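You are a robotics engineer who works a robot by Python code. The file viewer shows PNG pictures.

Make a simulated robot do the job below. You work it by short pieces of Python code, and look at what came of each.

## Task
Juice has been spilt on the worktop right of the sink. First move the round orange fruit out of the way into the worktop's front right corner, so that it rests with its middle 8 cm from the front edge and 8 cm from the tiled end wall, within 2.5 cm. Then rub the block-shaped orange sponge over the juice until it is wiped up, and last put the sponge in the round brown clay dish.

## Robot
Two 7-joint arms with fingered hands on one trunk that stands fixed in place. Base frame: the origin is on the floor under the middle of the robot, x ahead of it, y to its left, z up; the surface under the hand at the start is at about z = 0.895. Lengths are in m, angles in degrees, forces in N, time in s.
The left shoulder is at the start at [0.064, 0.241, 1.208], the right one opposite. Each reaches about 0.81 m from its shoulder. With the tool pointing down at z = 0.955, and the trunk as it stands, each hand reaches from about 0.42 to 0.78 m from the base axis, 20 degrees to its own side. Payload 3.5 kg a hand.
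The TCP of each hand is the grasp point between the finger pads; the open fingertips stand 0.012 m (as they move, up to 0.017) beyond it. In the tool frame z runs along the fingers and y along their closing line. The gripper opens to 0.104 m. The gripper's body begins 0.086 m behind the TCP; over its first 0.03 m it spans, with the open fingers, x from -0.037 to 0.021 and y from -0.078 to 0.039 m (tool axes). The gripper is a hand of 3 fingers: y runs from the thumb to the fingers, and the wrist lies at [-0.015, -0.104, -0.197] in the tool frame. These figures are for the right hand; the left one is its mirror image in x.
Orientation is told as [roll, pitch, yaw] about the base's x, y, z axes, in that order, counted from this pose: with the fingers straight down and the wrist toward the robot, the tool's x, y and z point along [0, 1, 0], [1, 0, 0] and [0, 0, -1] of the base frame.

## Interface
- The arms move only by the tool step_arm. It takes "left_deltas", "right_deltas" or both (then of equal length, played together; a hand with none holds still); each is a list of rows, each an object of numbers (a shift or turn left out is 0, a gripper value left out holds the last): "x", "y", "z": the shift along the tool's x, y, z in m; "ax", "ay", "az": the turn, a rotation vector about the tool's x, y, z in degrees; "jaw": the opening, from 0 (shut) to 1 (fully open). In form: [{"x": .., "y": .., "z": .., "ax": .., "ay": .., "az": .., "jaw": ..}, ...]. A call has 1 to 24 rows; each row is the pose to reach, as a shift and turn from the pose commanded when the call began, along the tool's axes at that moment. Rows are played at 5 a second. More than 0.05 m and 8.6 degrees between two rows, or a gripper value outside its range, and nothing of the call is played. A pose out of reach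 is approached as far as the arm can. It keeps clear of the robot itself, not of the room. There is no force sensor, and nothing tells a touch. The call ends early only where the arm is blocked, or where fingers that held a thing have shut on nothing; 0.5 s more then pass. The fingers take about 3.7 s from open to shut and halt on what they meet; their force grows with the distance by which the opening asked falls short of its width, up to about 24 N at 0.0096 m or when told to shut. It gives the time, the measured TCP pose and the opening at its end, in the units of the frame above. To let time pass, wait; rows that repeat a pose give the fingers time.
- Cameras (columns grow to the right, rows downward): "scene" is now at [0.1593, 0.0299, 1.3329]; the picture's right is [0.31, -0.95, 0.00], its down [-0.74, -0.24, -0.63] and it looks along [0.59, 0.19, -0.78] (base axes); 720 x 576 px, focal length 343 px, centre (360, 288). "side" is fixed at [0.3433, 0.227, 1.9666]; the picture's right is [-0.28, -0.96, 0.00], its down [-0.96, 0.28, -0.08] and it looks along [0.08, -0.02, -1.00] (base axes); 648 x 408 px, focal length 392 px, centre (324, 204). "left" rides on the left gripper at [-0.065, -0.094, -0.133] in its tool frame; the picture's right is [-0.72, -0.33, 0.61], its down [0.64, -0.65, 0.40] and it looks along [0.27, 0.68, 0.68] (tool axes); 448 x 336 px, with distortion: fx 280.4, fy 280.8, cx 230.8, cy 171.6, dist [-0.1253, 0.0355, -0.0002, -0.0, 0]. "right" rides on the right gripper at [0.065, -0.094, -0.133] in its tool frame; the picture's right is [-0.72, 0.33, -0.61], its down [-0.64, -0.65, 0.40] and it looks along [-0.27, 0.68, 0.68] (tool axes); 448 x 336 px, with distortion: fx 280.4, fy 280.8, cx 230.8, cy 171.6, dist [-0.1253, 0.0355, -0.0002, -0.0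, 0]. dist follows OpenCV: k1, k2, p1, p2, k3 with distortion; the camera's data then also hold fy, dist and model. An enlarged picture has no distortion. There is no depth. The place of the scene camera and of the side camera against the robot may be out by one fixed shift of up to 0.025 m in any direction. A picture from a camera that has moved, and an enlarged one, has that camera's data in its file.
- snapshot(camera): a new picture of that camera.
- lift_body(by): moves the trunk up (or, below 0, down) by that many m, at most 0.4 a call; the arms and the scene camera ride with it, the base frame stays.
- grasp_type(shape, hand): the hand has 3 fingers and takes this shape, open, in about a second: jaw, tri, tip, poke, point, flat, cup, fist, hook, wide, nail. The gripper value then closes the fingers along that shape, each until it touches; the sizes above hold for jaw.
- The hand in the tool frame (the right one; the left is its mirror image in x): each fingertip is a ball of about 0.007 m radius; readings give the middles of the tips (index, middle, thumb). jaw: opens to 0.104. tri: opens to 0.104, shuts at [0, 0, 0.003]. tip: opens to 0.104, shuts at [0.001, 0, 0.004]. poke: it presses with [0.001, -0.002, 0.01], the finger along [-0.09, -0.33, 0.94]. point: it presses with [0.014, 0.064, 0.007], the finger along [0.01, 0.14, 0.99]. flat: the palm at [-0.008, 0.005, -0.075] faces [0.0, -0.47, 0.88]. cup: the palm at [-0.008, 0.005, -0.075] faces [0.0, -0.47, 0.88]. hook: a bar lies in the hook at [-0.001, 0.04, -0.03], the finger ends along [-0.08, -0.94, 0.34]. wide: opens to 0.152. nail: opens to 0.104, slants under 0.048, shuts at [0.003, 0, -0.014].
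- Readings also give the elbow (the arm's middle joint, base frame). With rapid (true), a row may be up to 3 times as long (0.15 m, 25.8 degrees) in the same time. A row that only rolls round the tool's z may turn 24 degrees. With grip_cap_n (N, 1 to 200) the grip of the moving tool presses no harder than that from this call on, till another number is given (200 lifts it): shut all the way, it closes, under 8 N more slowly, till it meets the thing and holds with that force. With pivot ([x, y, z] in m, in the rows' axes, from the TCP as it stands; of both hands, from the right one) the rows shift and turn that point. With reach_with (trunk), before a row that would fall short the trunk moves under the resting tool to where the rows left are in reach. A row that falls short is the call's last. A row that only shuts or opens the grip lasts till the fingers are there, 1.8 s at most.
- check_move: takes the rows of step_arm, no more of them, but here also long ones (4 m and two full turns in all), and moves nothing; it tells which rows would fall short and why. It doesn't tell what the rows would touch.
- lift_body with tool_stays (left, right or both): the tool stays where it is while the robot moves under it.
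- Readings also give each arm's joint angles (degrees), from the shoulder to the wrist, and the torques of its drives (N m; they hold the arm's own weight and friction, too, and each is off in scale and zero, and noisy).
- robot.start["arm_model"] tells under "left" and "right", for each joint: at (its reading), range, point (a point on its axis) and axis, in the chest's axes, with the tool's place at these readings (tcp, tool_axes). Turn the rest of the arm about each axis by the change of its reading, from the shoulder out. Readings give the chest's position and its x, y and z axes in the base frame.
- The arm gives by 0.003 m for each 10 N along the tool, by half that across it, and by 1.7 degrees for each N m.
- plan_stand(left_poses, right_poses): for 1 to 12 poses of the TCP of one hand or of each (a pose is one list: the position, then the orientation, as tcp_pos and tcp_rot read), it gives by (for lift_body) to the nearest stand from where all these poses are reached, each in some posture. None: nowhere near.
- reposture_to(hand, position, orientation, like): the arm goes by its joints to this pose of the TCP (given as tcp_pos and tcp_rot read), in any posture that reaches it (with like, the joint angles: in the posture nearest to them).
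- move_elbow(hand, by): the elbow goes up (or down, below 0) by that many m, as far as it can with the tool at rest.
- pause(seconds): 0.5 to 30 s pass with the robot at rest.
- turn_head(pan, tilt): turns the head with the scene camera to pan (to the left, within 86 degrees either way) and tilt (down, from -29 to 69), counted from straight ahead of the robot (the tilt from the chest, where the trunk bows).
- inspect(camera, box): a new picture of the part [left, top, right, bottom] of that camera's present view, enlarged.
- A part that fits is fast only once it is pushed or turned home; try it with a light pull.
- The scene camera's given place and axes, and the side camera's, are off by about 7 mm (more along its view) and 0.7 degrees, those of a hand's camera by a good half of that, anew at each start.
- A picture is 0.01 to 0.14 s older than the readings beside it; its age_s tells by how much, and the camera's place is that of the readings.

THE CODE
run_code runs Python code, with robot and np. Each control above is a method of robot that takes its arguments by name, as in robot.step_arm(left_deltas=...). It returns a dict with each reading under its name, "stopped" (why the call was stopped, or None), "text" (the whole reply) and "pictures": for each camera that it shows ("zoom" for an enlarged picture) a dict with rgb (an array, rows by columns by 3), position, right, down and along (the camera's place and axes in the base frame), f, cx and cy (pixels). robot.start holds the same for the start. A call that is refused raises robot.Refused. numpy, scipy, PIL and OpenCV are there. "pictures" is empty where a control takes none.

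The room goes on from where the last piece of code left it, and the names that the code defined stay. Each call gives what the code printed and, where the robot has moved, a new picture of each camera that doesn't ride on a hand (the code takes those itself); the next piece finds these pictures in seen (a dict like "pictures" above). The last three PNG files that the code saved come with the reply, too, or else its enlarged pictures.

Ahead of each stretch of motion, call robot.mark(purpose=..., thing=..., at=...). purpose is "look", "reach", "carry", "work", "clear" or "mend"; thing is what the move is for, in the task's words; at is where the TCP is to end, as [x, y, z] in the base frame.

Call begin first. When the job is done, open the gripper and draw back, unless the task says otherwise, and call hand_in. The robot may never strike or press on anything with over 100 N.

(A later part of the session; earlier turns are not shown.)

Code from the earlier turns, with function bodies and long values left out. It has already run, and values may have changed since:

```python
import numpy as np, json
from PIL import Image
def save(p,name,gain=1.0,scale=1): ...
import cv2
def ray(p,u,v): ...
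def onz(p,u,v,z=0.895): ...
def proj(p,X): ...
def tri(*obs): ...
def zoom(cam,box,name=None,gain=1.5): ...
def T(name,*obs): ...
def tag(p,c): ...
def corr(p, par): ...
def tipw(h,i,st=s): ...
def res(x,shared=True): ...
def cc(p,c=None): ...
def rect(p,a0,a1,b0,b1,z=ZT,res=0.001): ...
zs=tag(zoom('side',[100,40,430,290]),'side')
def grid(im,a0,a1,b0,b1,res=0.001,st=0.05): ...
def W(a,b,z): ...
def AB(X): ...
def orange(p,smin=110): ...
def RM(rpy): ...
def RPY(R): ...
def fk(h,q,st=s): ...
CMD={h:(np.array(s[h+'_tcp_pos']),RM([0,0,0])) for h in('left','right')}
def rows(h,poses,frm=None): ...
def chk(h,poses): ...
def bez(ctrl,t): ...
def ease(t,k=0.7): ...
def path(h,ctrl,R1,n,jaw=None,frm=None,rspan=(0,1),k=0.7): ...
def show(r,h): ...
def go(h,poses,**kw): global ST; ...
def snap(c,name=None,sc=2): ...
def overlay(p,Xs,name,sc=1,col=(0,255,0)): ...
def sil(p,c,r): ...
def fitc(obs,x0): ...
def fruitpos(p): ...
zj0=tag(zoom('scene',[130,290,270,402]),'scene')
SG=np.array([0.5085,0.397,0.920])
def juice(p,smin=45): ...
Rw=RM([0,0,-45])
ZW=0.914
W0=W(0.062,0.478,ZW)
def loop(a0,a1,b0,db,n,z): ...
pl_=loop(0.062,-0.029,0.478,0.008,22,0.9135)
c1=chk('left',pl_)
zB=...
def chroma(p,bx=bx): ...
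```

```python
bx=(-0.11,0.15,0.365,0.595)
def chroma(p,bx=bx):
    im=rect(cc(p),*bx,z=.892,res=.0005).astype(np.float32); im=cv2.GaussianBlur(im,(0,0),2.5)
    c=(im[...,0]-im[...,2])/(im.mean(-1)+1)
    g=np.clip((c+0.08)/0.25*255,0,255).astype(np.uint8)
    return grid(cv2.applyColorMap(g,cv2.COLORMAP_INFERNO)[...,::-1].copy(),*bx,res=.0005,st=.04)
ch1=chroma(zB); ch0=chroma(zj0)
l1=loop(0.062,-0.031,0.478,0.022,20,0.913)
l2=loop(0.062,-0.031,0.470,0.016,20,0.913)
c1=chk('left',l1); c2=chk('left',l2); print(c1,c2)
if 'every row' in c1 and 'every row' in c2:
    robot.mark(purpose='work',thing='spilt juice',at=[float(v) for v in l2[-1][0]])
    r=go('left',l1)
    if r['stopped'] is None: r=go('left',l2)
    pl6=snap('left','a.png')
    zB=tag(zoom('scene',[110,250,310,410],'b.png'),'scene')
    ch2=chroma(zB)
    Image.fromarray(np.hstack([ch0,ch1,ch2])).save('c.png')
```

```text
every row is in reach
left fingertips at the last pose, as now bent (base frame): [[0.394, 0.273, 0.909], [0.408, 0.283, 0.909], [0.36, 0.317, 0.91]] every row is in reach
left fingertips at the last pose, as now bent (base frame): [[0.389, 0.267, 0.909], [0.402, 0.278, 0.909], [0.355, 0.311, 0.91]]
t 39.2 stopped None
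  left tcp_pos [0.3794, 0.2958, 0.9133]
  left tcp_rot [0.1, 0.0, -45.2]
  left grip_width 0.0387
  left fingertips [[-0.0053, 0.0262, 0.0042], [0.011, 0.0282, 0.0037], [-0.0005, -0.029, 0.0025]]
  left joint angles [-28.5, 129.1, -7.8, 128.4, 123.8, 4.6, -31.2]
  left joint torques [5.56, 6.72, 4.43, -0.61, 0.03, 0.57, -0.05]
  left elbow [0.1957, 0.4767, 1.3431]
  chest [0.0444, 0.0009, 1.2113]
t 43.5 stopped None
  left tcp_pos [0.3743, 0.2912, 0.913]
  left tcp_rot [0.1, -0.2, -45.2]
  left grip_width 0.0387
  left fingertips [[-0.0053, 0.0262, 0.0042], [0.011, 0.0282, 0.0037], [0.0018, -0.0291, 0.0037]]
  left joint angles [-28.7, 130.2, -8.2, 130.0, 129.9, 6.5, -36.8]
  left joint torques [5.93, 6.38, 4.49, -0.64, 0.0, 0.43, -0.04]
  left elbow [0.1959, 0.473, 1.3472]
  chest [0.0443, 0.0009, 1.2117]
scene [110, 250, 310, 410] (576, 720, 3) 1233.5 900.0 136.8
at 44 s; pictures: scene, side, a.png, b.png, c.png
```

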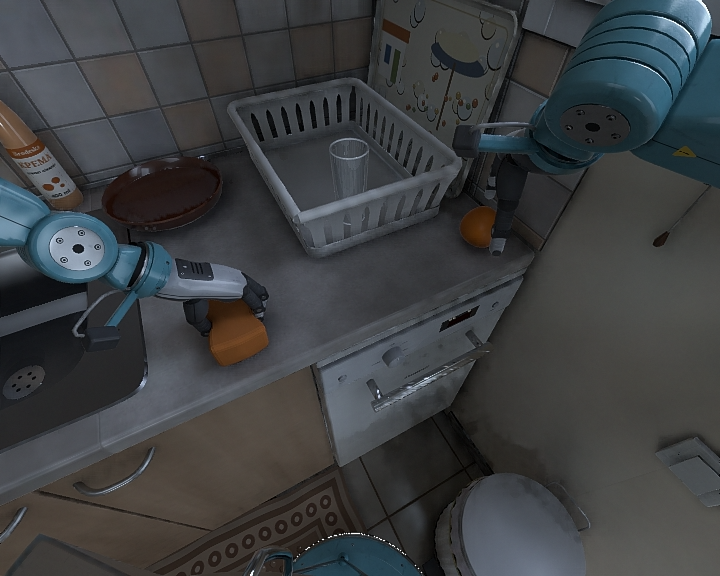

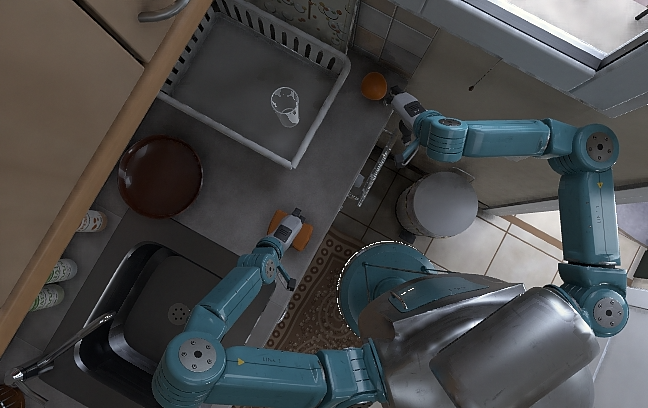

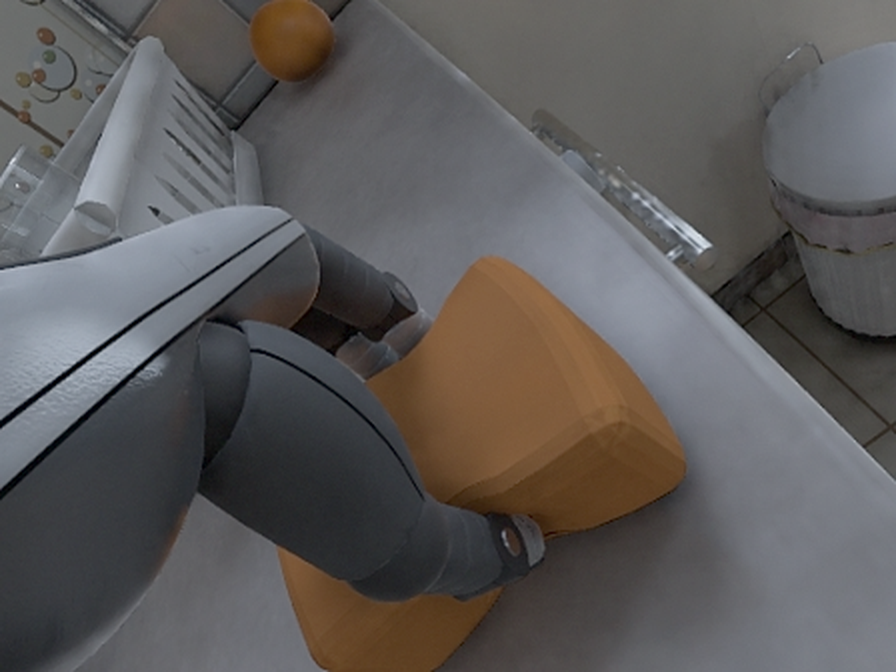

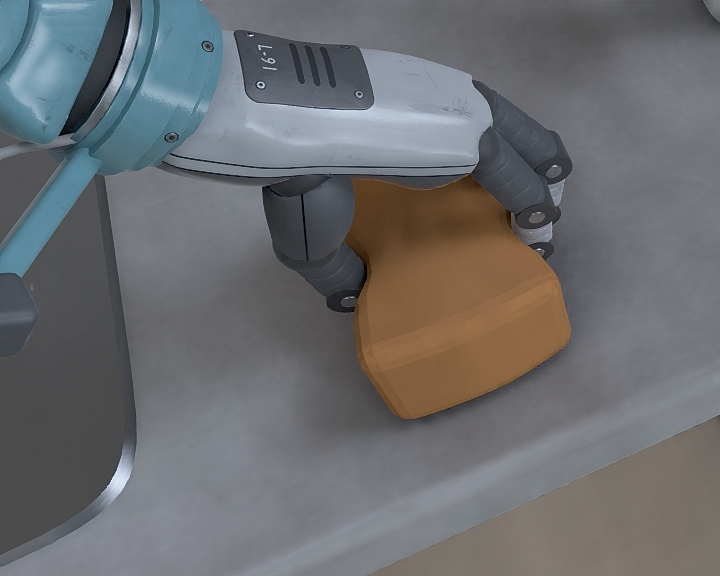

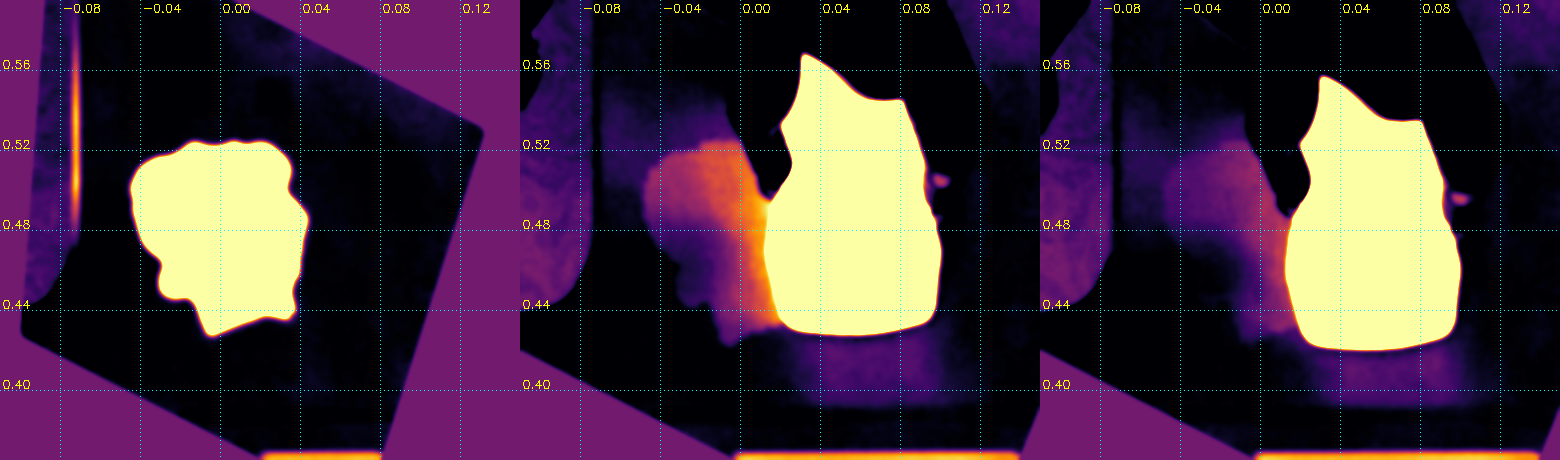

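```python
def prof(p,b):
    im=rect(cc(p),-0.066,0.0,b-.008,b+.008,z=.892,res=.0005).astype(np.float32).mean(0); c=(im[:,0]-im[:,2])/im.mean(-1)
    return c[:132].reshape(-1,12).mean(1).round(3)
print(prof(zj0,.5)); print(prof(zB,.5))
N=46; seq=[]
for i in range(1,N+1):
    u=ease(i/N,0.25); t=6*np.pi*u
    a0=0.036+0.026*np.clip(1-t/np.pi,0,1)+0.04*np.clip((t-5*np.pi)/np.pi,0,1); a1=-0.033
    b0=0.470+0.008*min(1,t/np.pi)
    seq.append((W((a0+a1)/2+(a0-a1)/2*np.cos(t),b0+0.022*np.sin(t),0.913-0.0015*min(1,i/3)),Rw,None))
c1=chk('left',seq[:23]); c2=chk('left',seq[23:]); print(c1,c2)
if 'every row' in c1 and 'every row' in c2:
    robot.mark(purpose='work',thing='spilt juice',at=[float(v) for v in seq[-1][0]])
    r=go('left',seq[:23])
    if r['stopped'] is None: r=go('left',seq[23:])
    pl6=snap('left','a.png')
    zB=tag(zoom('scene',[110,250,310,410],'b.png'),'scene')
    ch3=chroma(zB); print(prof(zB,.5))
    Image.fromarray(np.hstack([ch1,ch2,ch3])).save('c.png')
```

```text
[-0.082 -0.083 -0.082  0.048  0.484  0.503  0.5    0.494  0.48   0.468
  0.472]
[-0.053 -0.052 -0.05  -0.027 -0.024 -0.021 -0.018 -0.009 -0.005  0.007
  0.014]
every row is in reach
left fingertips at the last pose, as now bent (base frame): [[0.327, 0.34, 0.907], [0.34, 0.35, 0.907], [0.293, 0.383, 0.908]] every row is in reach
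left fingertips at the last pose, as now bent (base frame): [[0.404, 0.263, 0.907], [0.418, 0.273, 0.907], [0.37, 0.307, 0.908]]
t 48.5 stopped None
  left tcp_pos [0.3125, 0.362, 0.9118]
  left tcp_rot [0.1, -0.2, -45.1]
  left grip_width 0.0388
  left fingertips [[-0.0053, 0.0262, 0.0042], [0.011, 0.0282, 0.0037], [0.0018, -0.0291, 0.0037]]
  left joint angles [12.4, 114.4, -47.5, 130.9, 131.6, -10.3, -58.7]
  left joint torques [2.28, 11.42, 5.34, 0.48, 0.24, -0.03, 0.09]
  left elbow [0.0727, 0.5231, 1.3141]
  chest [0.0445, 0.0005, 1.2102]
t 53.5 stopped None
  left tcp_pos [0.389, 0.2854, 0.9122]
  left tcp_rot [-0.1, -0.2, -45.0]
  left grip_width 0.0388
  left fingertips [[-0.0053, 0.0262, 0.0042], [0.011, 0.0282, 0.0037], [0.0018, -0.0291, 0.0037]]
  left joint angles [-31.6, 129.8, -3.4, 127.3, 140.8, 4.4, -46.3]
  left joint torques [6.37, 5.99, 4.77, -0.71, 0.0, 0.4, -0.03]
  left elbow [0.2057, 0.4732, 1.3398]
  chest [0.0459, 0.0002, 1.2103]
scene [110, 250, 310, 410] (576, 720, 3) 1233.5 900.0 136.8
[-0.067 -0.064 -0.06  -0.051 -0.05  -0.047 -0.044 -0.041 -0.045 -0.043
 -0.038]
at 54 s; pictures: scene, side, a.png, b.png, c.png
```

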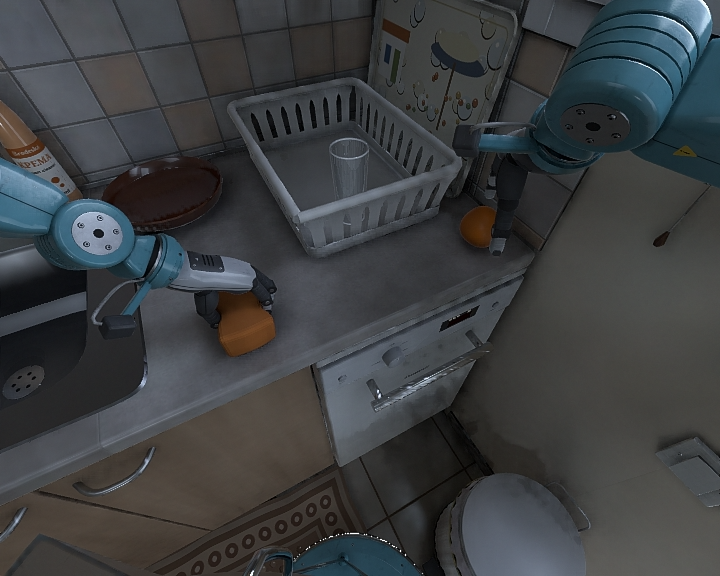

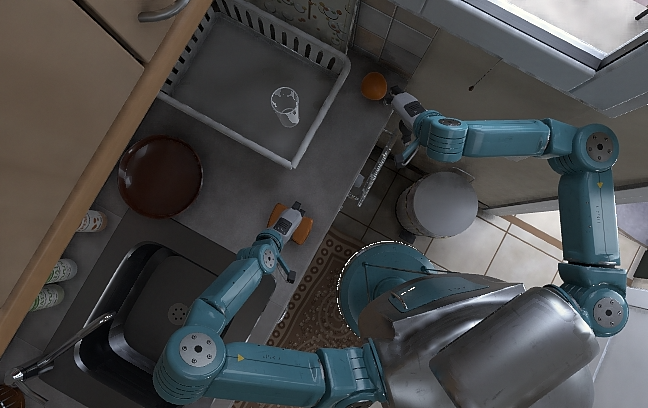

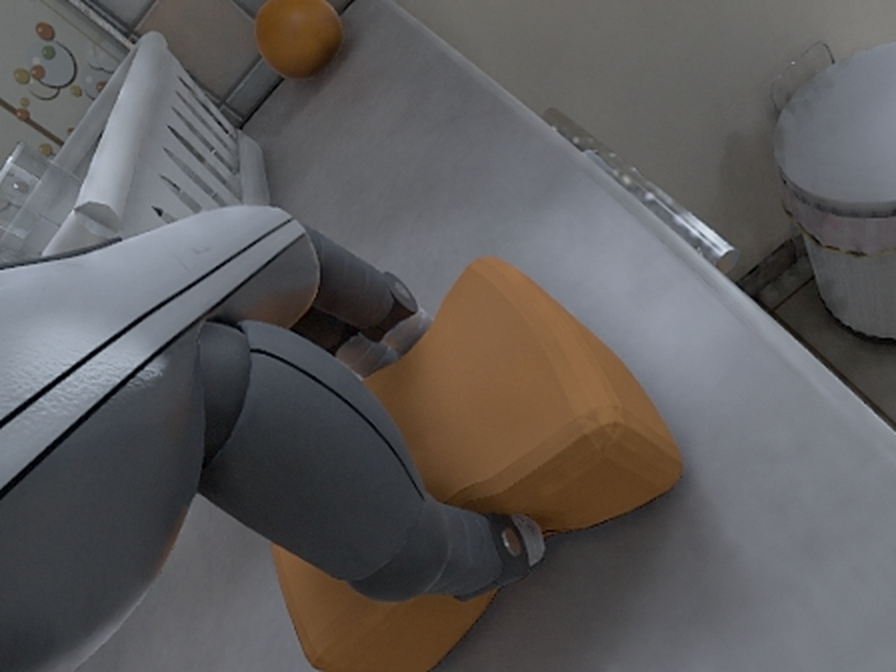

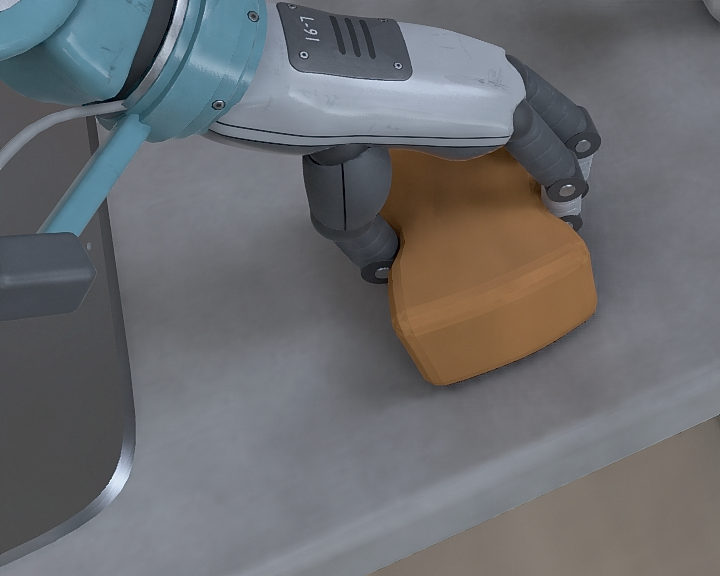

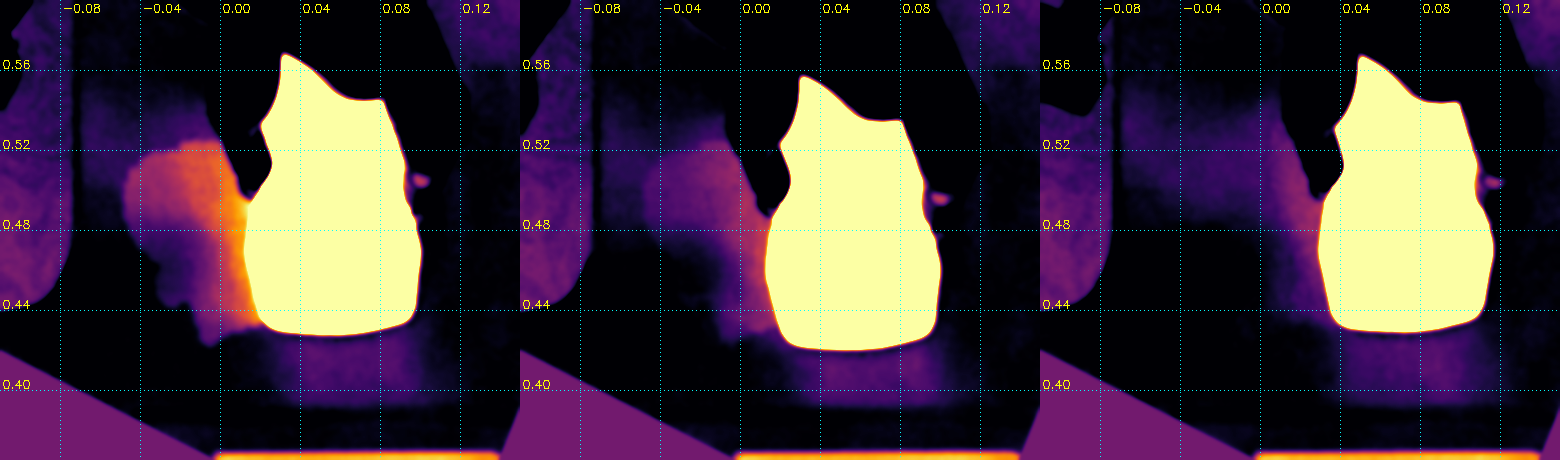

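```python
DC=np.array([0.609,0.589,0.927]); DA=DC+[0,0,0.035]
p0=CMD['left'][0]; best=None
for yd in (20,25,30,35):
    Rd=RM([0,0,yd])
    pl_=path('left',[p0+[0,0,.08],(p0+DC)/2+[0,0,.10],DC+[0,0,.115],DA],Rd,19,rspan=(0.1,.88),k=0.9)
    c=chk('left',pl_+[(DC-[0,0,.005],Rd,None),(DC+[0,0,.08],Rd,None)]); print(yd,c)
    if 'every row' in c and best is None and yd>=25: best=(yd,Rd,pl_)
yd,Rd,pl_=best
for p,R,j in pl_: print(AB(p),round(RPY(R)[2],1),round(np.linalg.norm((p-DC)[:2]),3))
robot.mark(purpose='carry',thing='block-shaped orange sponge',at=[float(v) for v in DC])
r=go('left',pl_)
pl7=snap('left','a.png')
zB=tag(zoom('scene',[110,250,310,410]),'scene'); zC=tag(zoom('side',[225,185,345,285]),'side')
print(prof(zB,.5))
top=np.hstack([chroma(zB),chroma(zC)]); bot=np.hstack([rect(cc(p),*bx,z=.892,res=.0005) for p in (zB,zC)])
Image.fromarray(np.vstack([top,bot])).save('b.png')
zD=tag(zoom('scene',[70,100,270,260],'c.png'),'scene')
```

```text
20 every row is in reach
left fingertips at the last pose, as now bent (base frame): [[0.635, 0.592, 1.003], [0.631, 0.609, 1.003], [0.581, 0.58, 1.004]]
25 every row is in reach
left fingertips at the last pose, as now bent (base frame): [[0.635, 0.594, 1.003], [0.629, 0.61, 1.003], [0.582, 0.577, 1.004]]
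30 every row is in reach
left fingertips at the last pose, as now bent (base frame): [[0.634, 0.596, 1.003], [0.627, 0.612, 1.003], [0.583, 0.575, 1.004]]
35 every row is in reach
left fingertips at the last pose, as now bent (base frame): [[0.633, 0.599, 1.003], [0.625, 0.614, 1.003], [0.584, 0.573, 1.004]]
[0.0759 0.4783 0.9169] -45.0 0.373
[0.0755 0.4811 0.9278] -44.7 0.371
[0.0742 0.4893 0.9418] -41.4 0.362
[0.0719 0.5042 0.9561] -37.5 0.347
[0.0686 0.5248 0.969 ] -33.1 0.326
[0.0647 0.5498 0.9802] -28.1 0.301
[0.0602 0.5779 0.9898] -22.9 0.272
[0.0554 0.6083 0.9978] -17.4 0.242
[0.0504 0.6401 1.0042] -11.8 0.21
[0.0453 0.6725 1.009 ] -6.1 0.177
[0.0402 0.7047 1.012 ] -0.5 0.144
[0.0352 0.7361 1.0131] 4.9 0.112
[0.0305 0.7658 1.012 ] 10.1 0.082
[0.0262 0.7928 1.0083] 14.8 0.055
[0.0226 0.8161 1.0015] 19.1 0.031
[0.0198 0.8338 0.991 ] 22.8 0.013
[0.0182 0.8437 0.9782] 25.0 0.003
[0.0177 0.8467 0.9674] 25.0 0.0
[0.0177 0.847  0.962 ] 25.0 0.0
t 57.8 stopped None
  left tcp_pos [0.608, 0.5885, 0.9616]
  left tcp_rot [0.0, 0.1, 25.3]
  left grip_width 0.0388
  left fingertips [[-0.0053, 0.0262, 0.0042], [0.011, 0.0282, 0.0037], [0.0018, -0.0291, 0.0037]]
  left joint angles [-59.5, 134.0, 14.9, 51.5, 137.7, -25.7, 10.1]
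  left joint torques [10.08, 4.89, 3.67, -4.63, 0.06, 0.75, 0.01]
  left elbow [0.2741, 0.4503, 1.2648]
  chest [0.0459, 0.0002, 1.2105]
scene [110, 250, 310, 410] (576, 720, 3) 1233.5 900.0 136.8
side [225, 185, 345, 285] (408, 648, 3) 1600.6 483.1 77.5
[-0.086 -0.084 -0.082 -0.079 -0.081 -0.08  -0.082 -0.082 -0.088 -0.089
 -0.089]
scene [70, 100, 270, 260] (576, 720, 3) 1233.5 1044.0 676.8
at 58 s; pictures: scene, side, a.png, b.png, c.png
```

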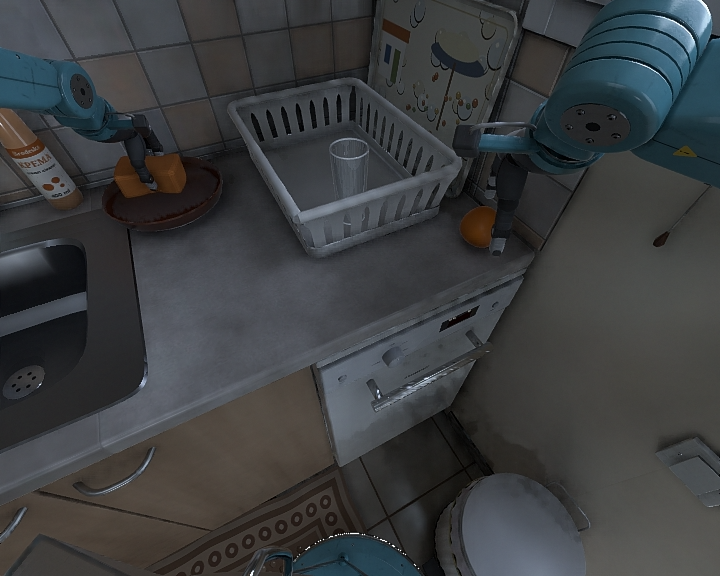

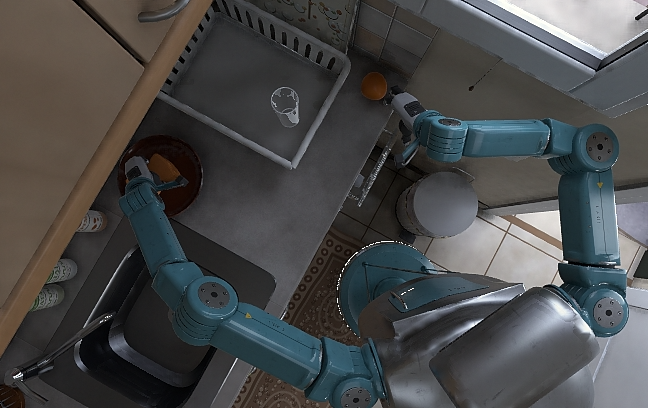

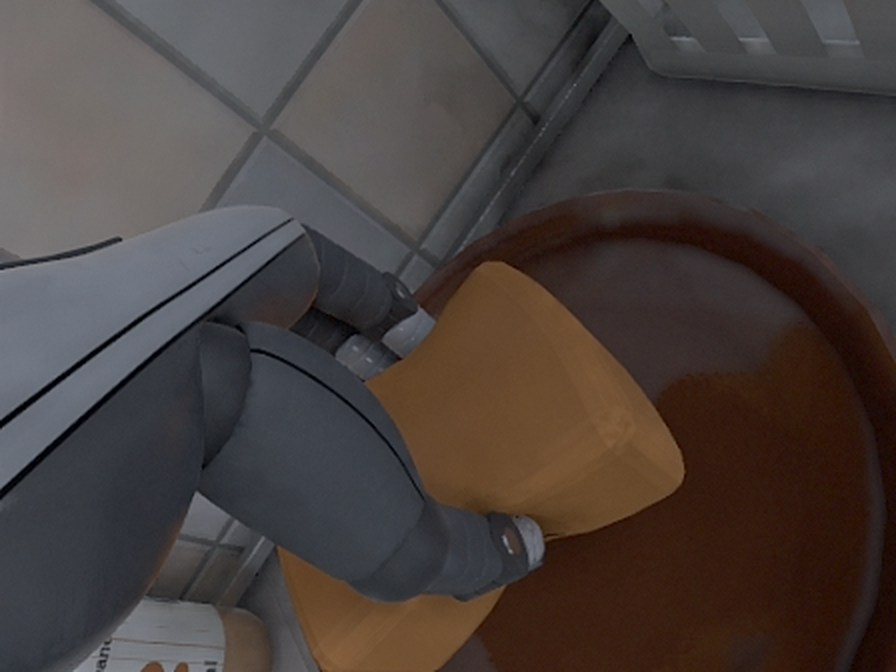

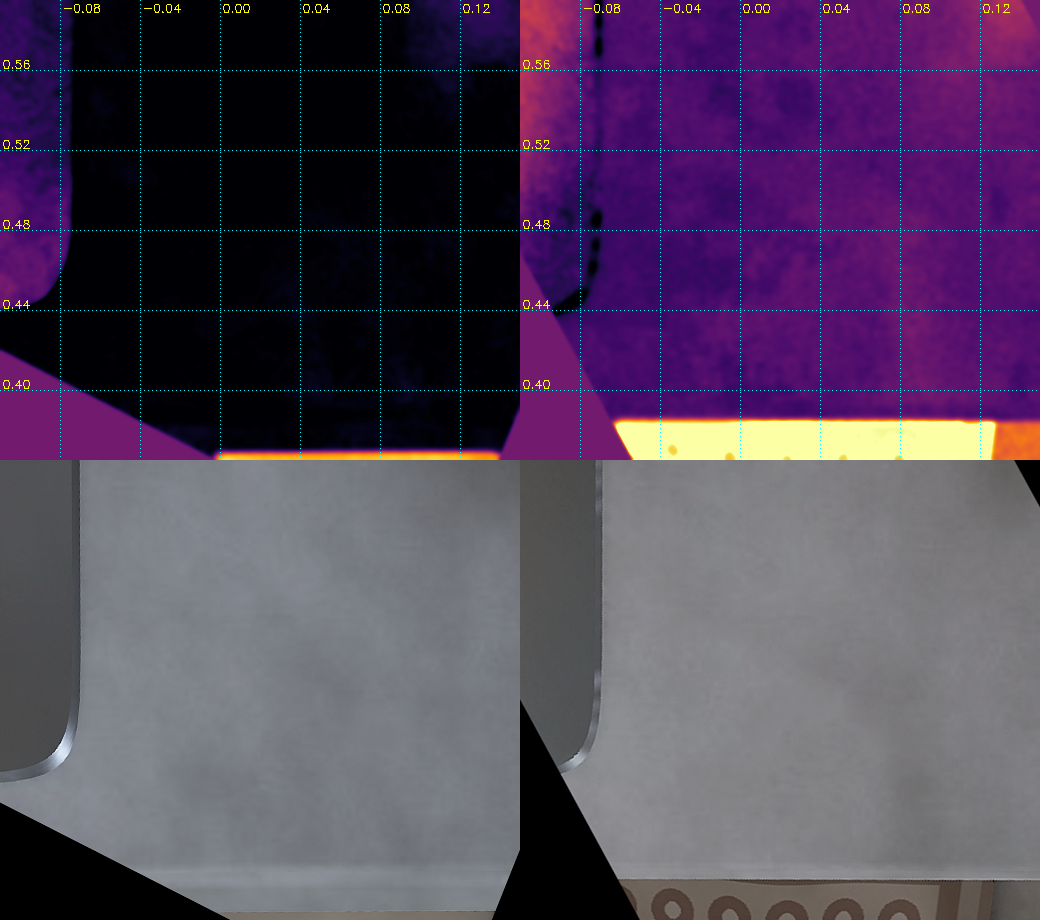

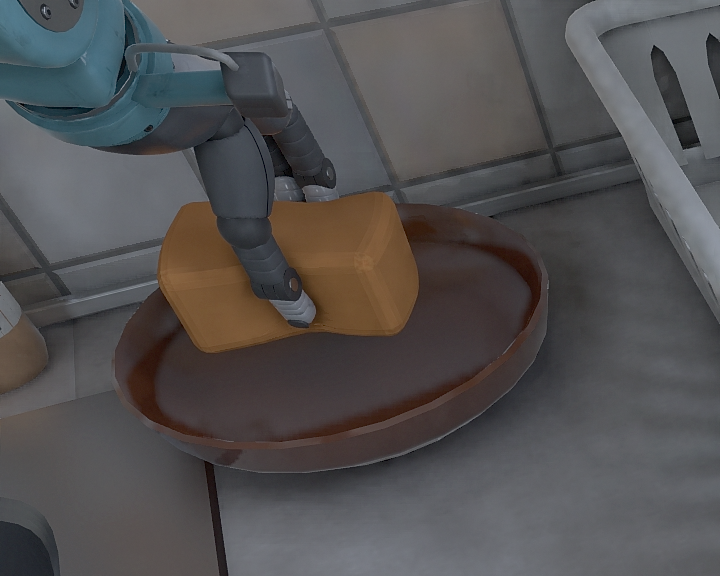

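```python
print(tri((cc(zD),397,334),(cc(pl7),683/2,478/2)),tri((cc(zD),365,262),(cc(pl7),620/2,428/2)))
DC=np.array([0.609,0.589,0.926])
robot.mark(purpose='carry',thing='block-shaped orange sponge',at=[float(v) for v in DC])
r=go('left',path('left',[DC],Rd,6))
pl8=snap('left','a.png')
zE=tag(zoom('scene',[70,100,270,260],'b.png'),'scene')
d=np.abs(pl8['rgb'].astype(int)-pl7['rgb'].astype(int)).sum(-1)
Image.fromarray(np.clip(d*4,0,255).astype(np.uint8)).resize((896,672)).save('c.png')
```

```text
(array([0.5942, 0.5326, 0.9438]), [0.0023, 0.0023]) (array([0.5945, 0.5313, 0.9875]), [0.002, 0.002])
t 59.4 stopped None
  left tcp_pos [0.6073, 0.5884, 0.9255]
  left tcp_rot [0.0, 0.1, 25.3]
  left grip_width 0.0388
  left fingertips [[-0.0053, 0.0262, 0.0042], [0.011, 0.0282, 0.0037], [0.0018, -0.0291, 0.0037]]
  left joint angles [-66.3, 133.8, 18.3, 48.8, 138.2, -22.9, 9.2]
  left joint torques [10.38, 4.08, 3.58, -4.57, 0.09, 0.73, 0.07]
  left elbow [0.2789, 0.4504, 1.2458]
  chest [0.0459, 0.0003, 1.2105]
scene [70, 100, 270, 260] (576, 720, 3) 1233.5 1044.0 676.8
at 59 s; pictures: scene, side, a.png, b.png, c.png
```

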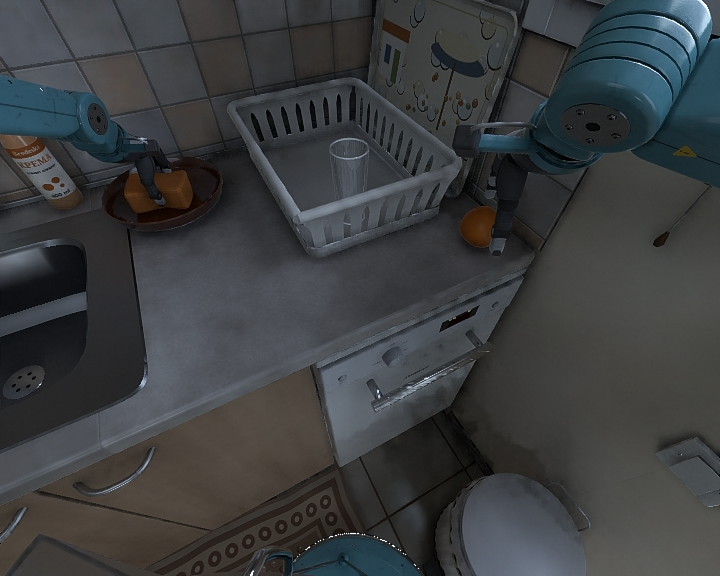

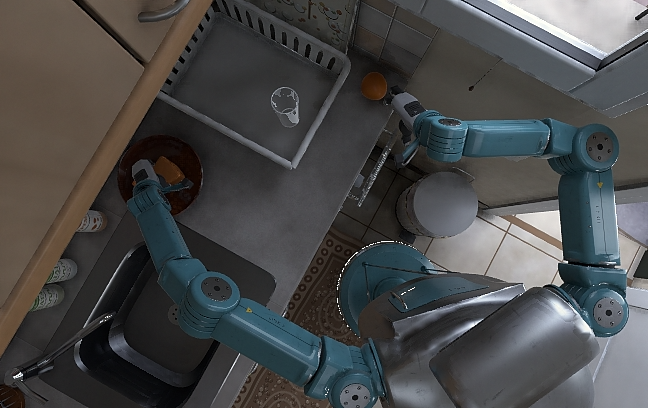

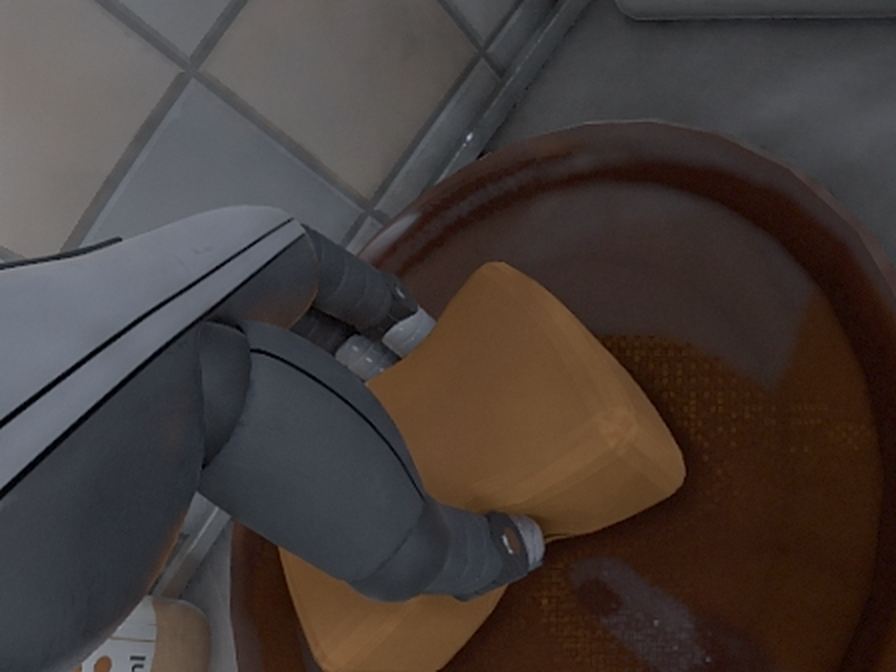

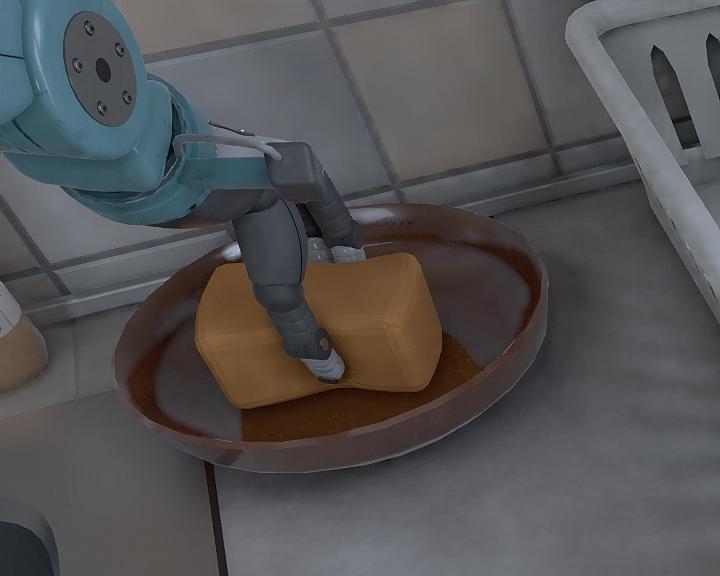

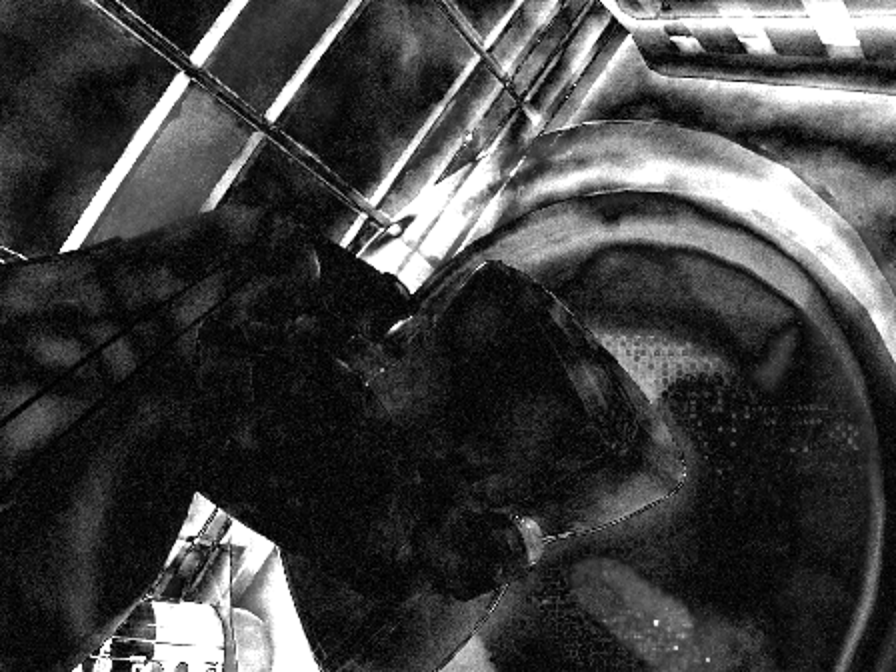

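```python
DD=DC-[0,0,.002]
seq=[(DD,Rd,j) for j in (0.42,0.5,0.6,0.7,1.0)]
print(chk('left',seq))
robot.mark(purpose='clear',thing='block-shaped orange sponge',at=[float(v) for v in DD])
r=go('left',seq)
pl9=snap('left','a.png')
zE=tag(zoom('scene',[70,100,270,260],'b.png'),'scene')
zF=tag(zoom('side',[105,125,275,232],'c.png',1.9),'side')
```

```text
every row is in reach
left fingertips at the last pose, as now bent (base frame): [[0.635, 0.594, 0.92], [0.629, 0.61, 0.92], [0.582, 0.577, 0.921]]
t 62.3 stopped None
  left tcp_pos [0.6079, 0.5881, 0.9241]
  left tcp_rot [0.0, 0.1, 25.3]
  left grip_width 0.0976
  left fingertips [[-0.0057, 0.0559, 0.0032], [0.0109, 0.0586, 0.0029], [-0.0001, -0.0587, 0.0021]]
  left joint angles [-66.7, 133.9, 18.5, 48.7, 138.3, -22.7, 9.2]
  left joint torques [10.57, 3.47, 3.4, -4.63, 0.17, 0.63, -0.01]
  left elbow [0.2776, 0.4519, 1.244]
  chest [0.0458, 0.0002, 1.2105]
scene [70, 100, 270, 260] (576, 720, 3) 1233.5 1044.0 676.8
side [105, 125, 275, 232] (408, 648, 3) 1495.3 834.8 301.2
at 64 s; pictures: scene, side, a.png, b.png, c.png
```

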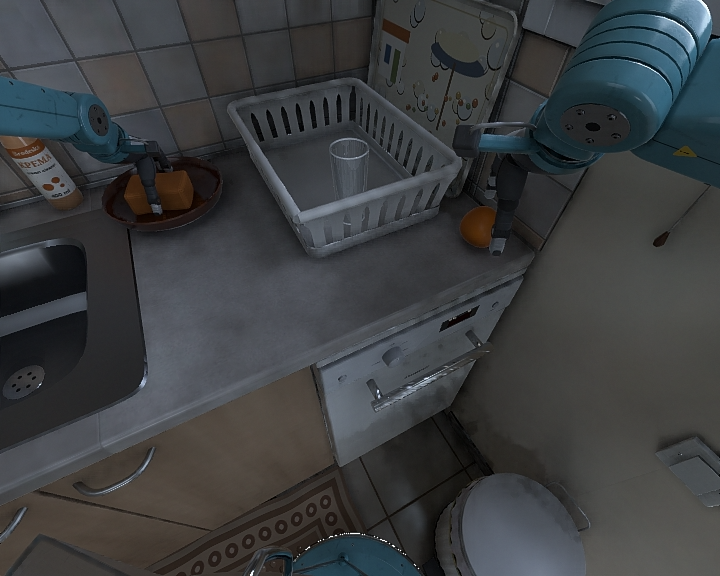

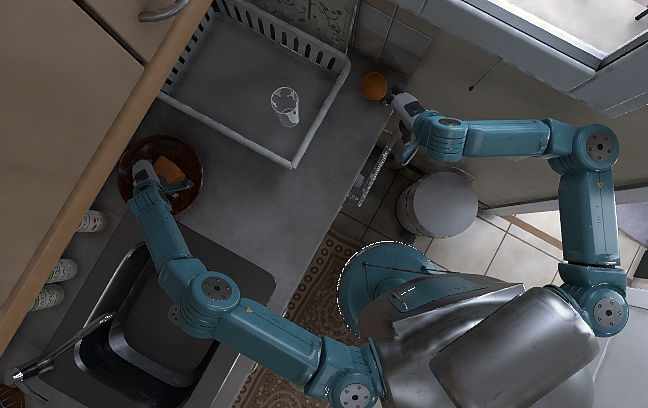

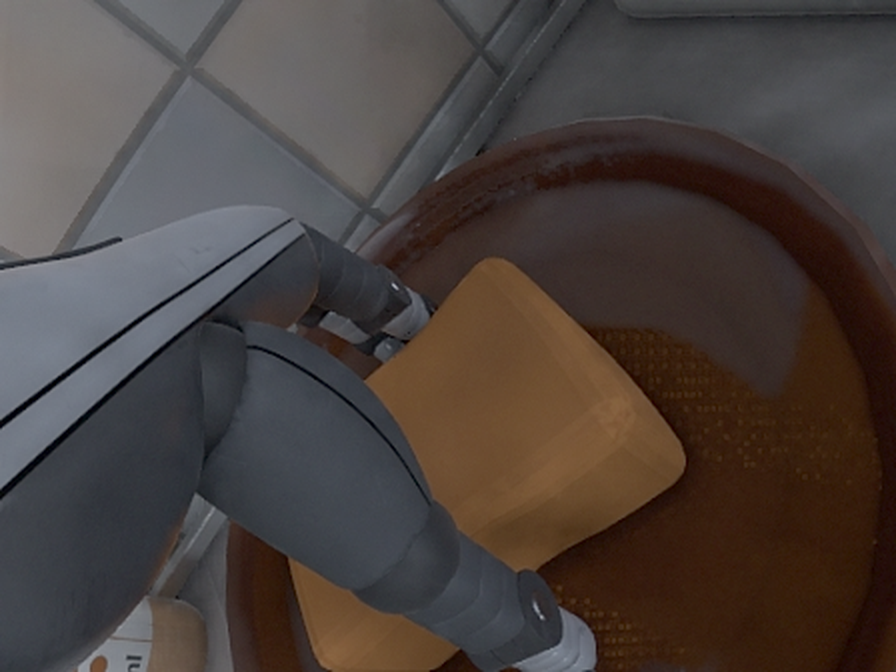

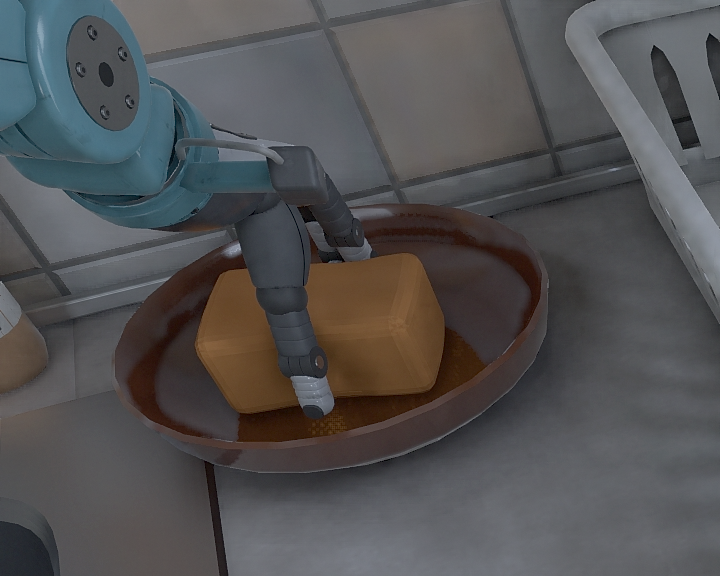

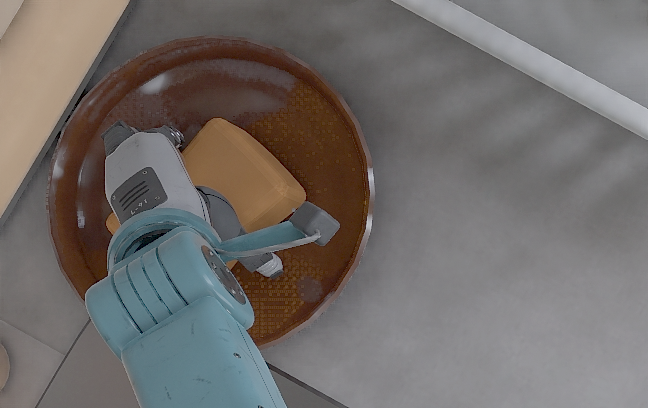

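```python
LB=np.array([0.47,0.49,1.06])
pl_=path('left',[DD+[0,0,.09],DD+[0,0,.12],LB],RM([0,0,10]),11,rspan=(0.35,1))
c=chk('left',pl_); print(c)
if 'every row' in c:
    robot.mark(purpose='clear',thing='block-shaped orange sponge',at=[float(v) for v in LB])
    r=go('left',pl_)
zA=tag(zoom('side',[320,30,440,150]),'side'); fp=AB(fruitpos(zA)); print('from wall',0.594-fp[0],'from edge',fp[1]-0.3845)
zE=tag(zoom('scene',[60,130,400,410],'a.png'),'scene')
zs2=tag(zoom('side',[100,40,430,290]),'side')
Image.fromarray(np.clip((np.vstack([zs['rgb'],zs2['rgb']])/255.)**(1/1.5)*255,0,255).astype(np.uint8)).resize((972,1224)).save('b.png')
```

```text
every row is in reach
left fingertips at the last pose, as now bent (base frame): [[0.526, 0.493, 1.056], [0.526, 0.511, 1.056], [0.411, 0.479, 1.058]]
t 68.7 stopped None
  left tcp_pos [0.4699, 0.4901, 1.0602]
  left tcp_rot [0.0, 0.0, 10.0]
  left grip_width 0.0976
  left fingertips [[-0.0064, 0.0568, 0.0039], [0.0109, 0.0586, 0.0029], [-0.0001, -0.0587, 0.0021]]
  left joint angles [-3.9, 136.4, -20.2, 107.4, 117.9, -16.6, 21.8]
  left joint torques [5.59, 10.68, 5.08, -3.85, 0.03, 0.68, 0.05]
  left elbow [0.1323, 0.4542, 1.4086]
  chest [0.0461, 0.0004, 1.21]
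side [320, 30, 440, 150] (408, 648, 3) 1333.8 133.6 591.6
from wall 0.0797663842462486 from edge 0.0789240974556562
scene [60, 130, 400, 410] (576, 720, 3) 704.8 627.4 325.0
side [100, 40, 430, 290] (408, 648, 3) 640.2 420.3 267.6
at 70 s; pictures: scene, side, a.png, b.png
```

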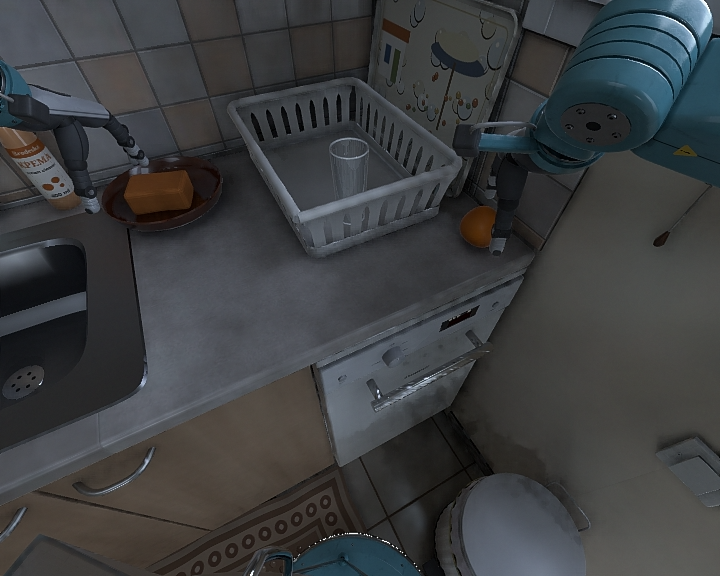

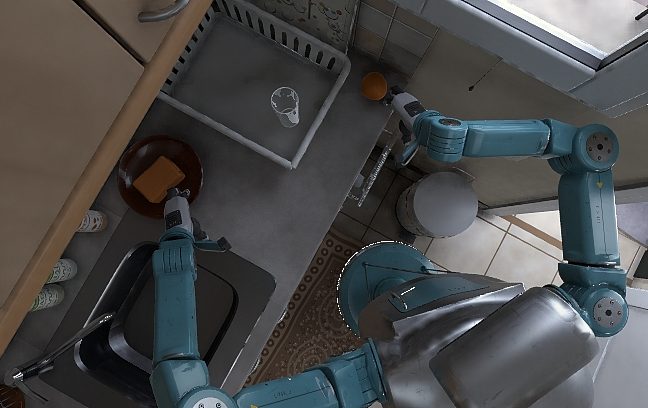

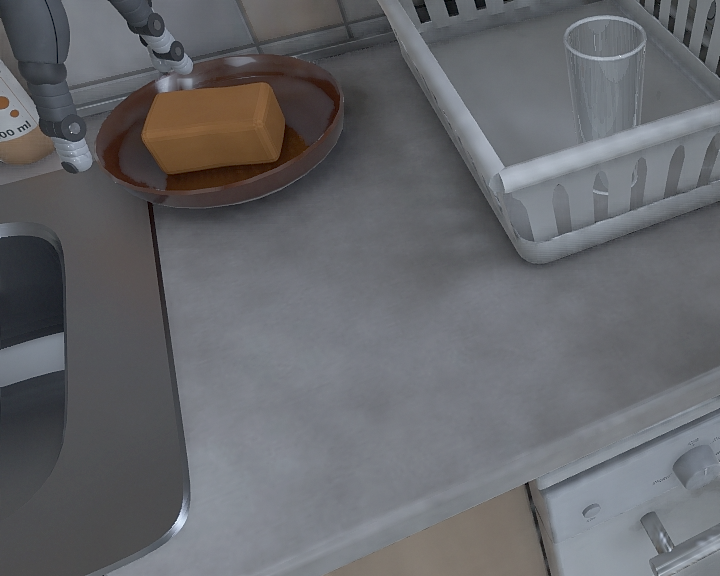

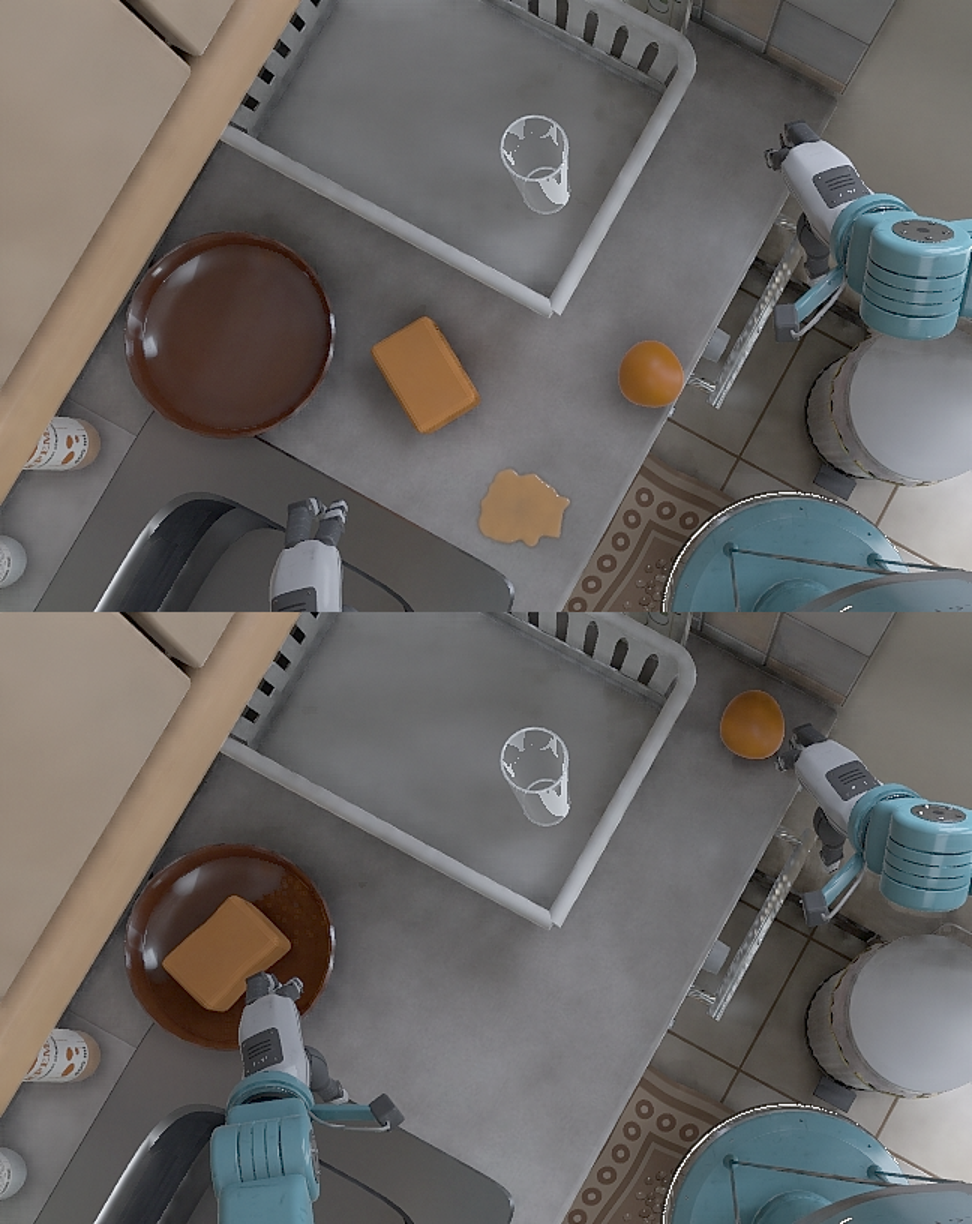

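Request:
hand_in()

```text
Handed in.
```

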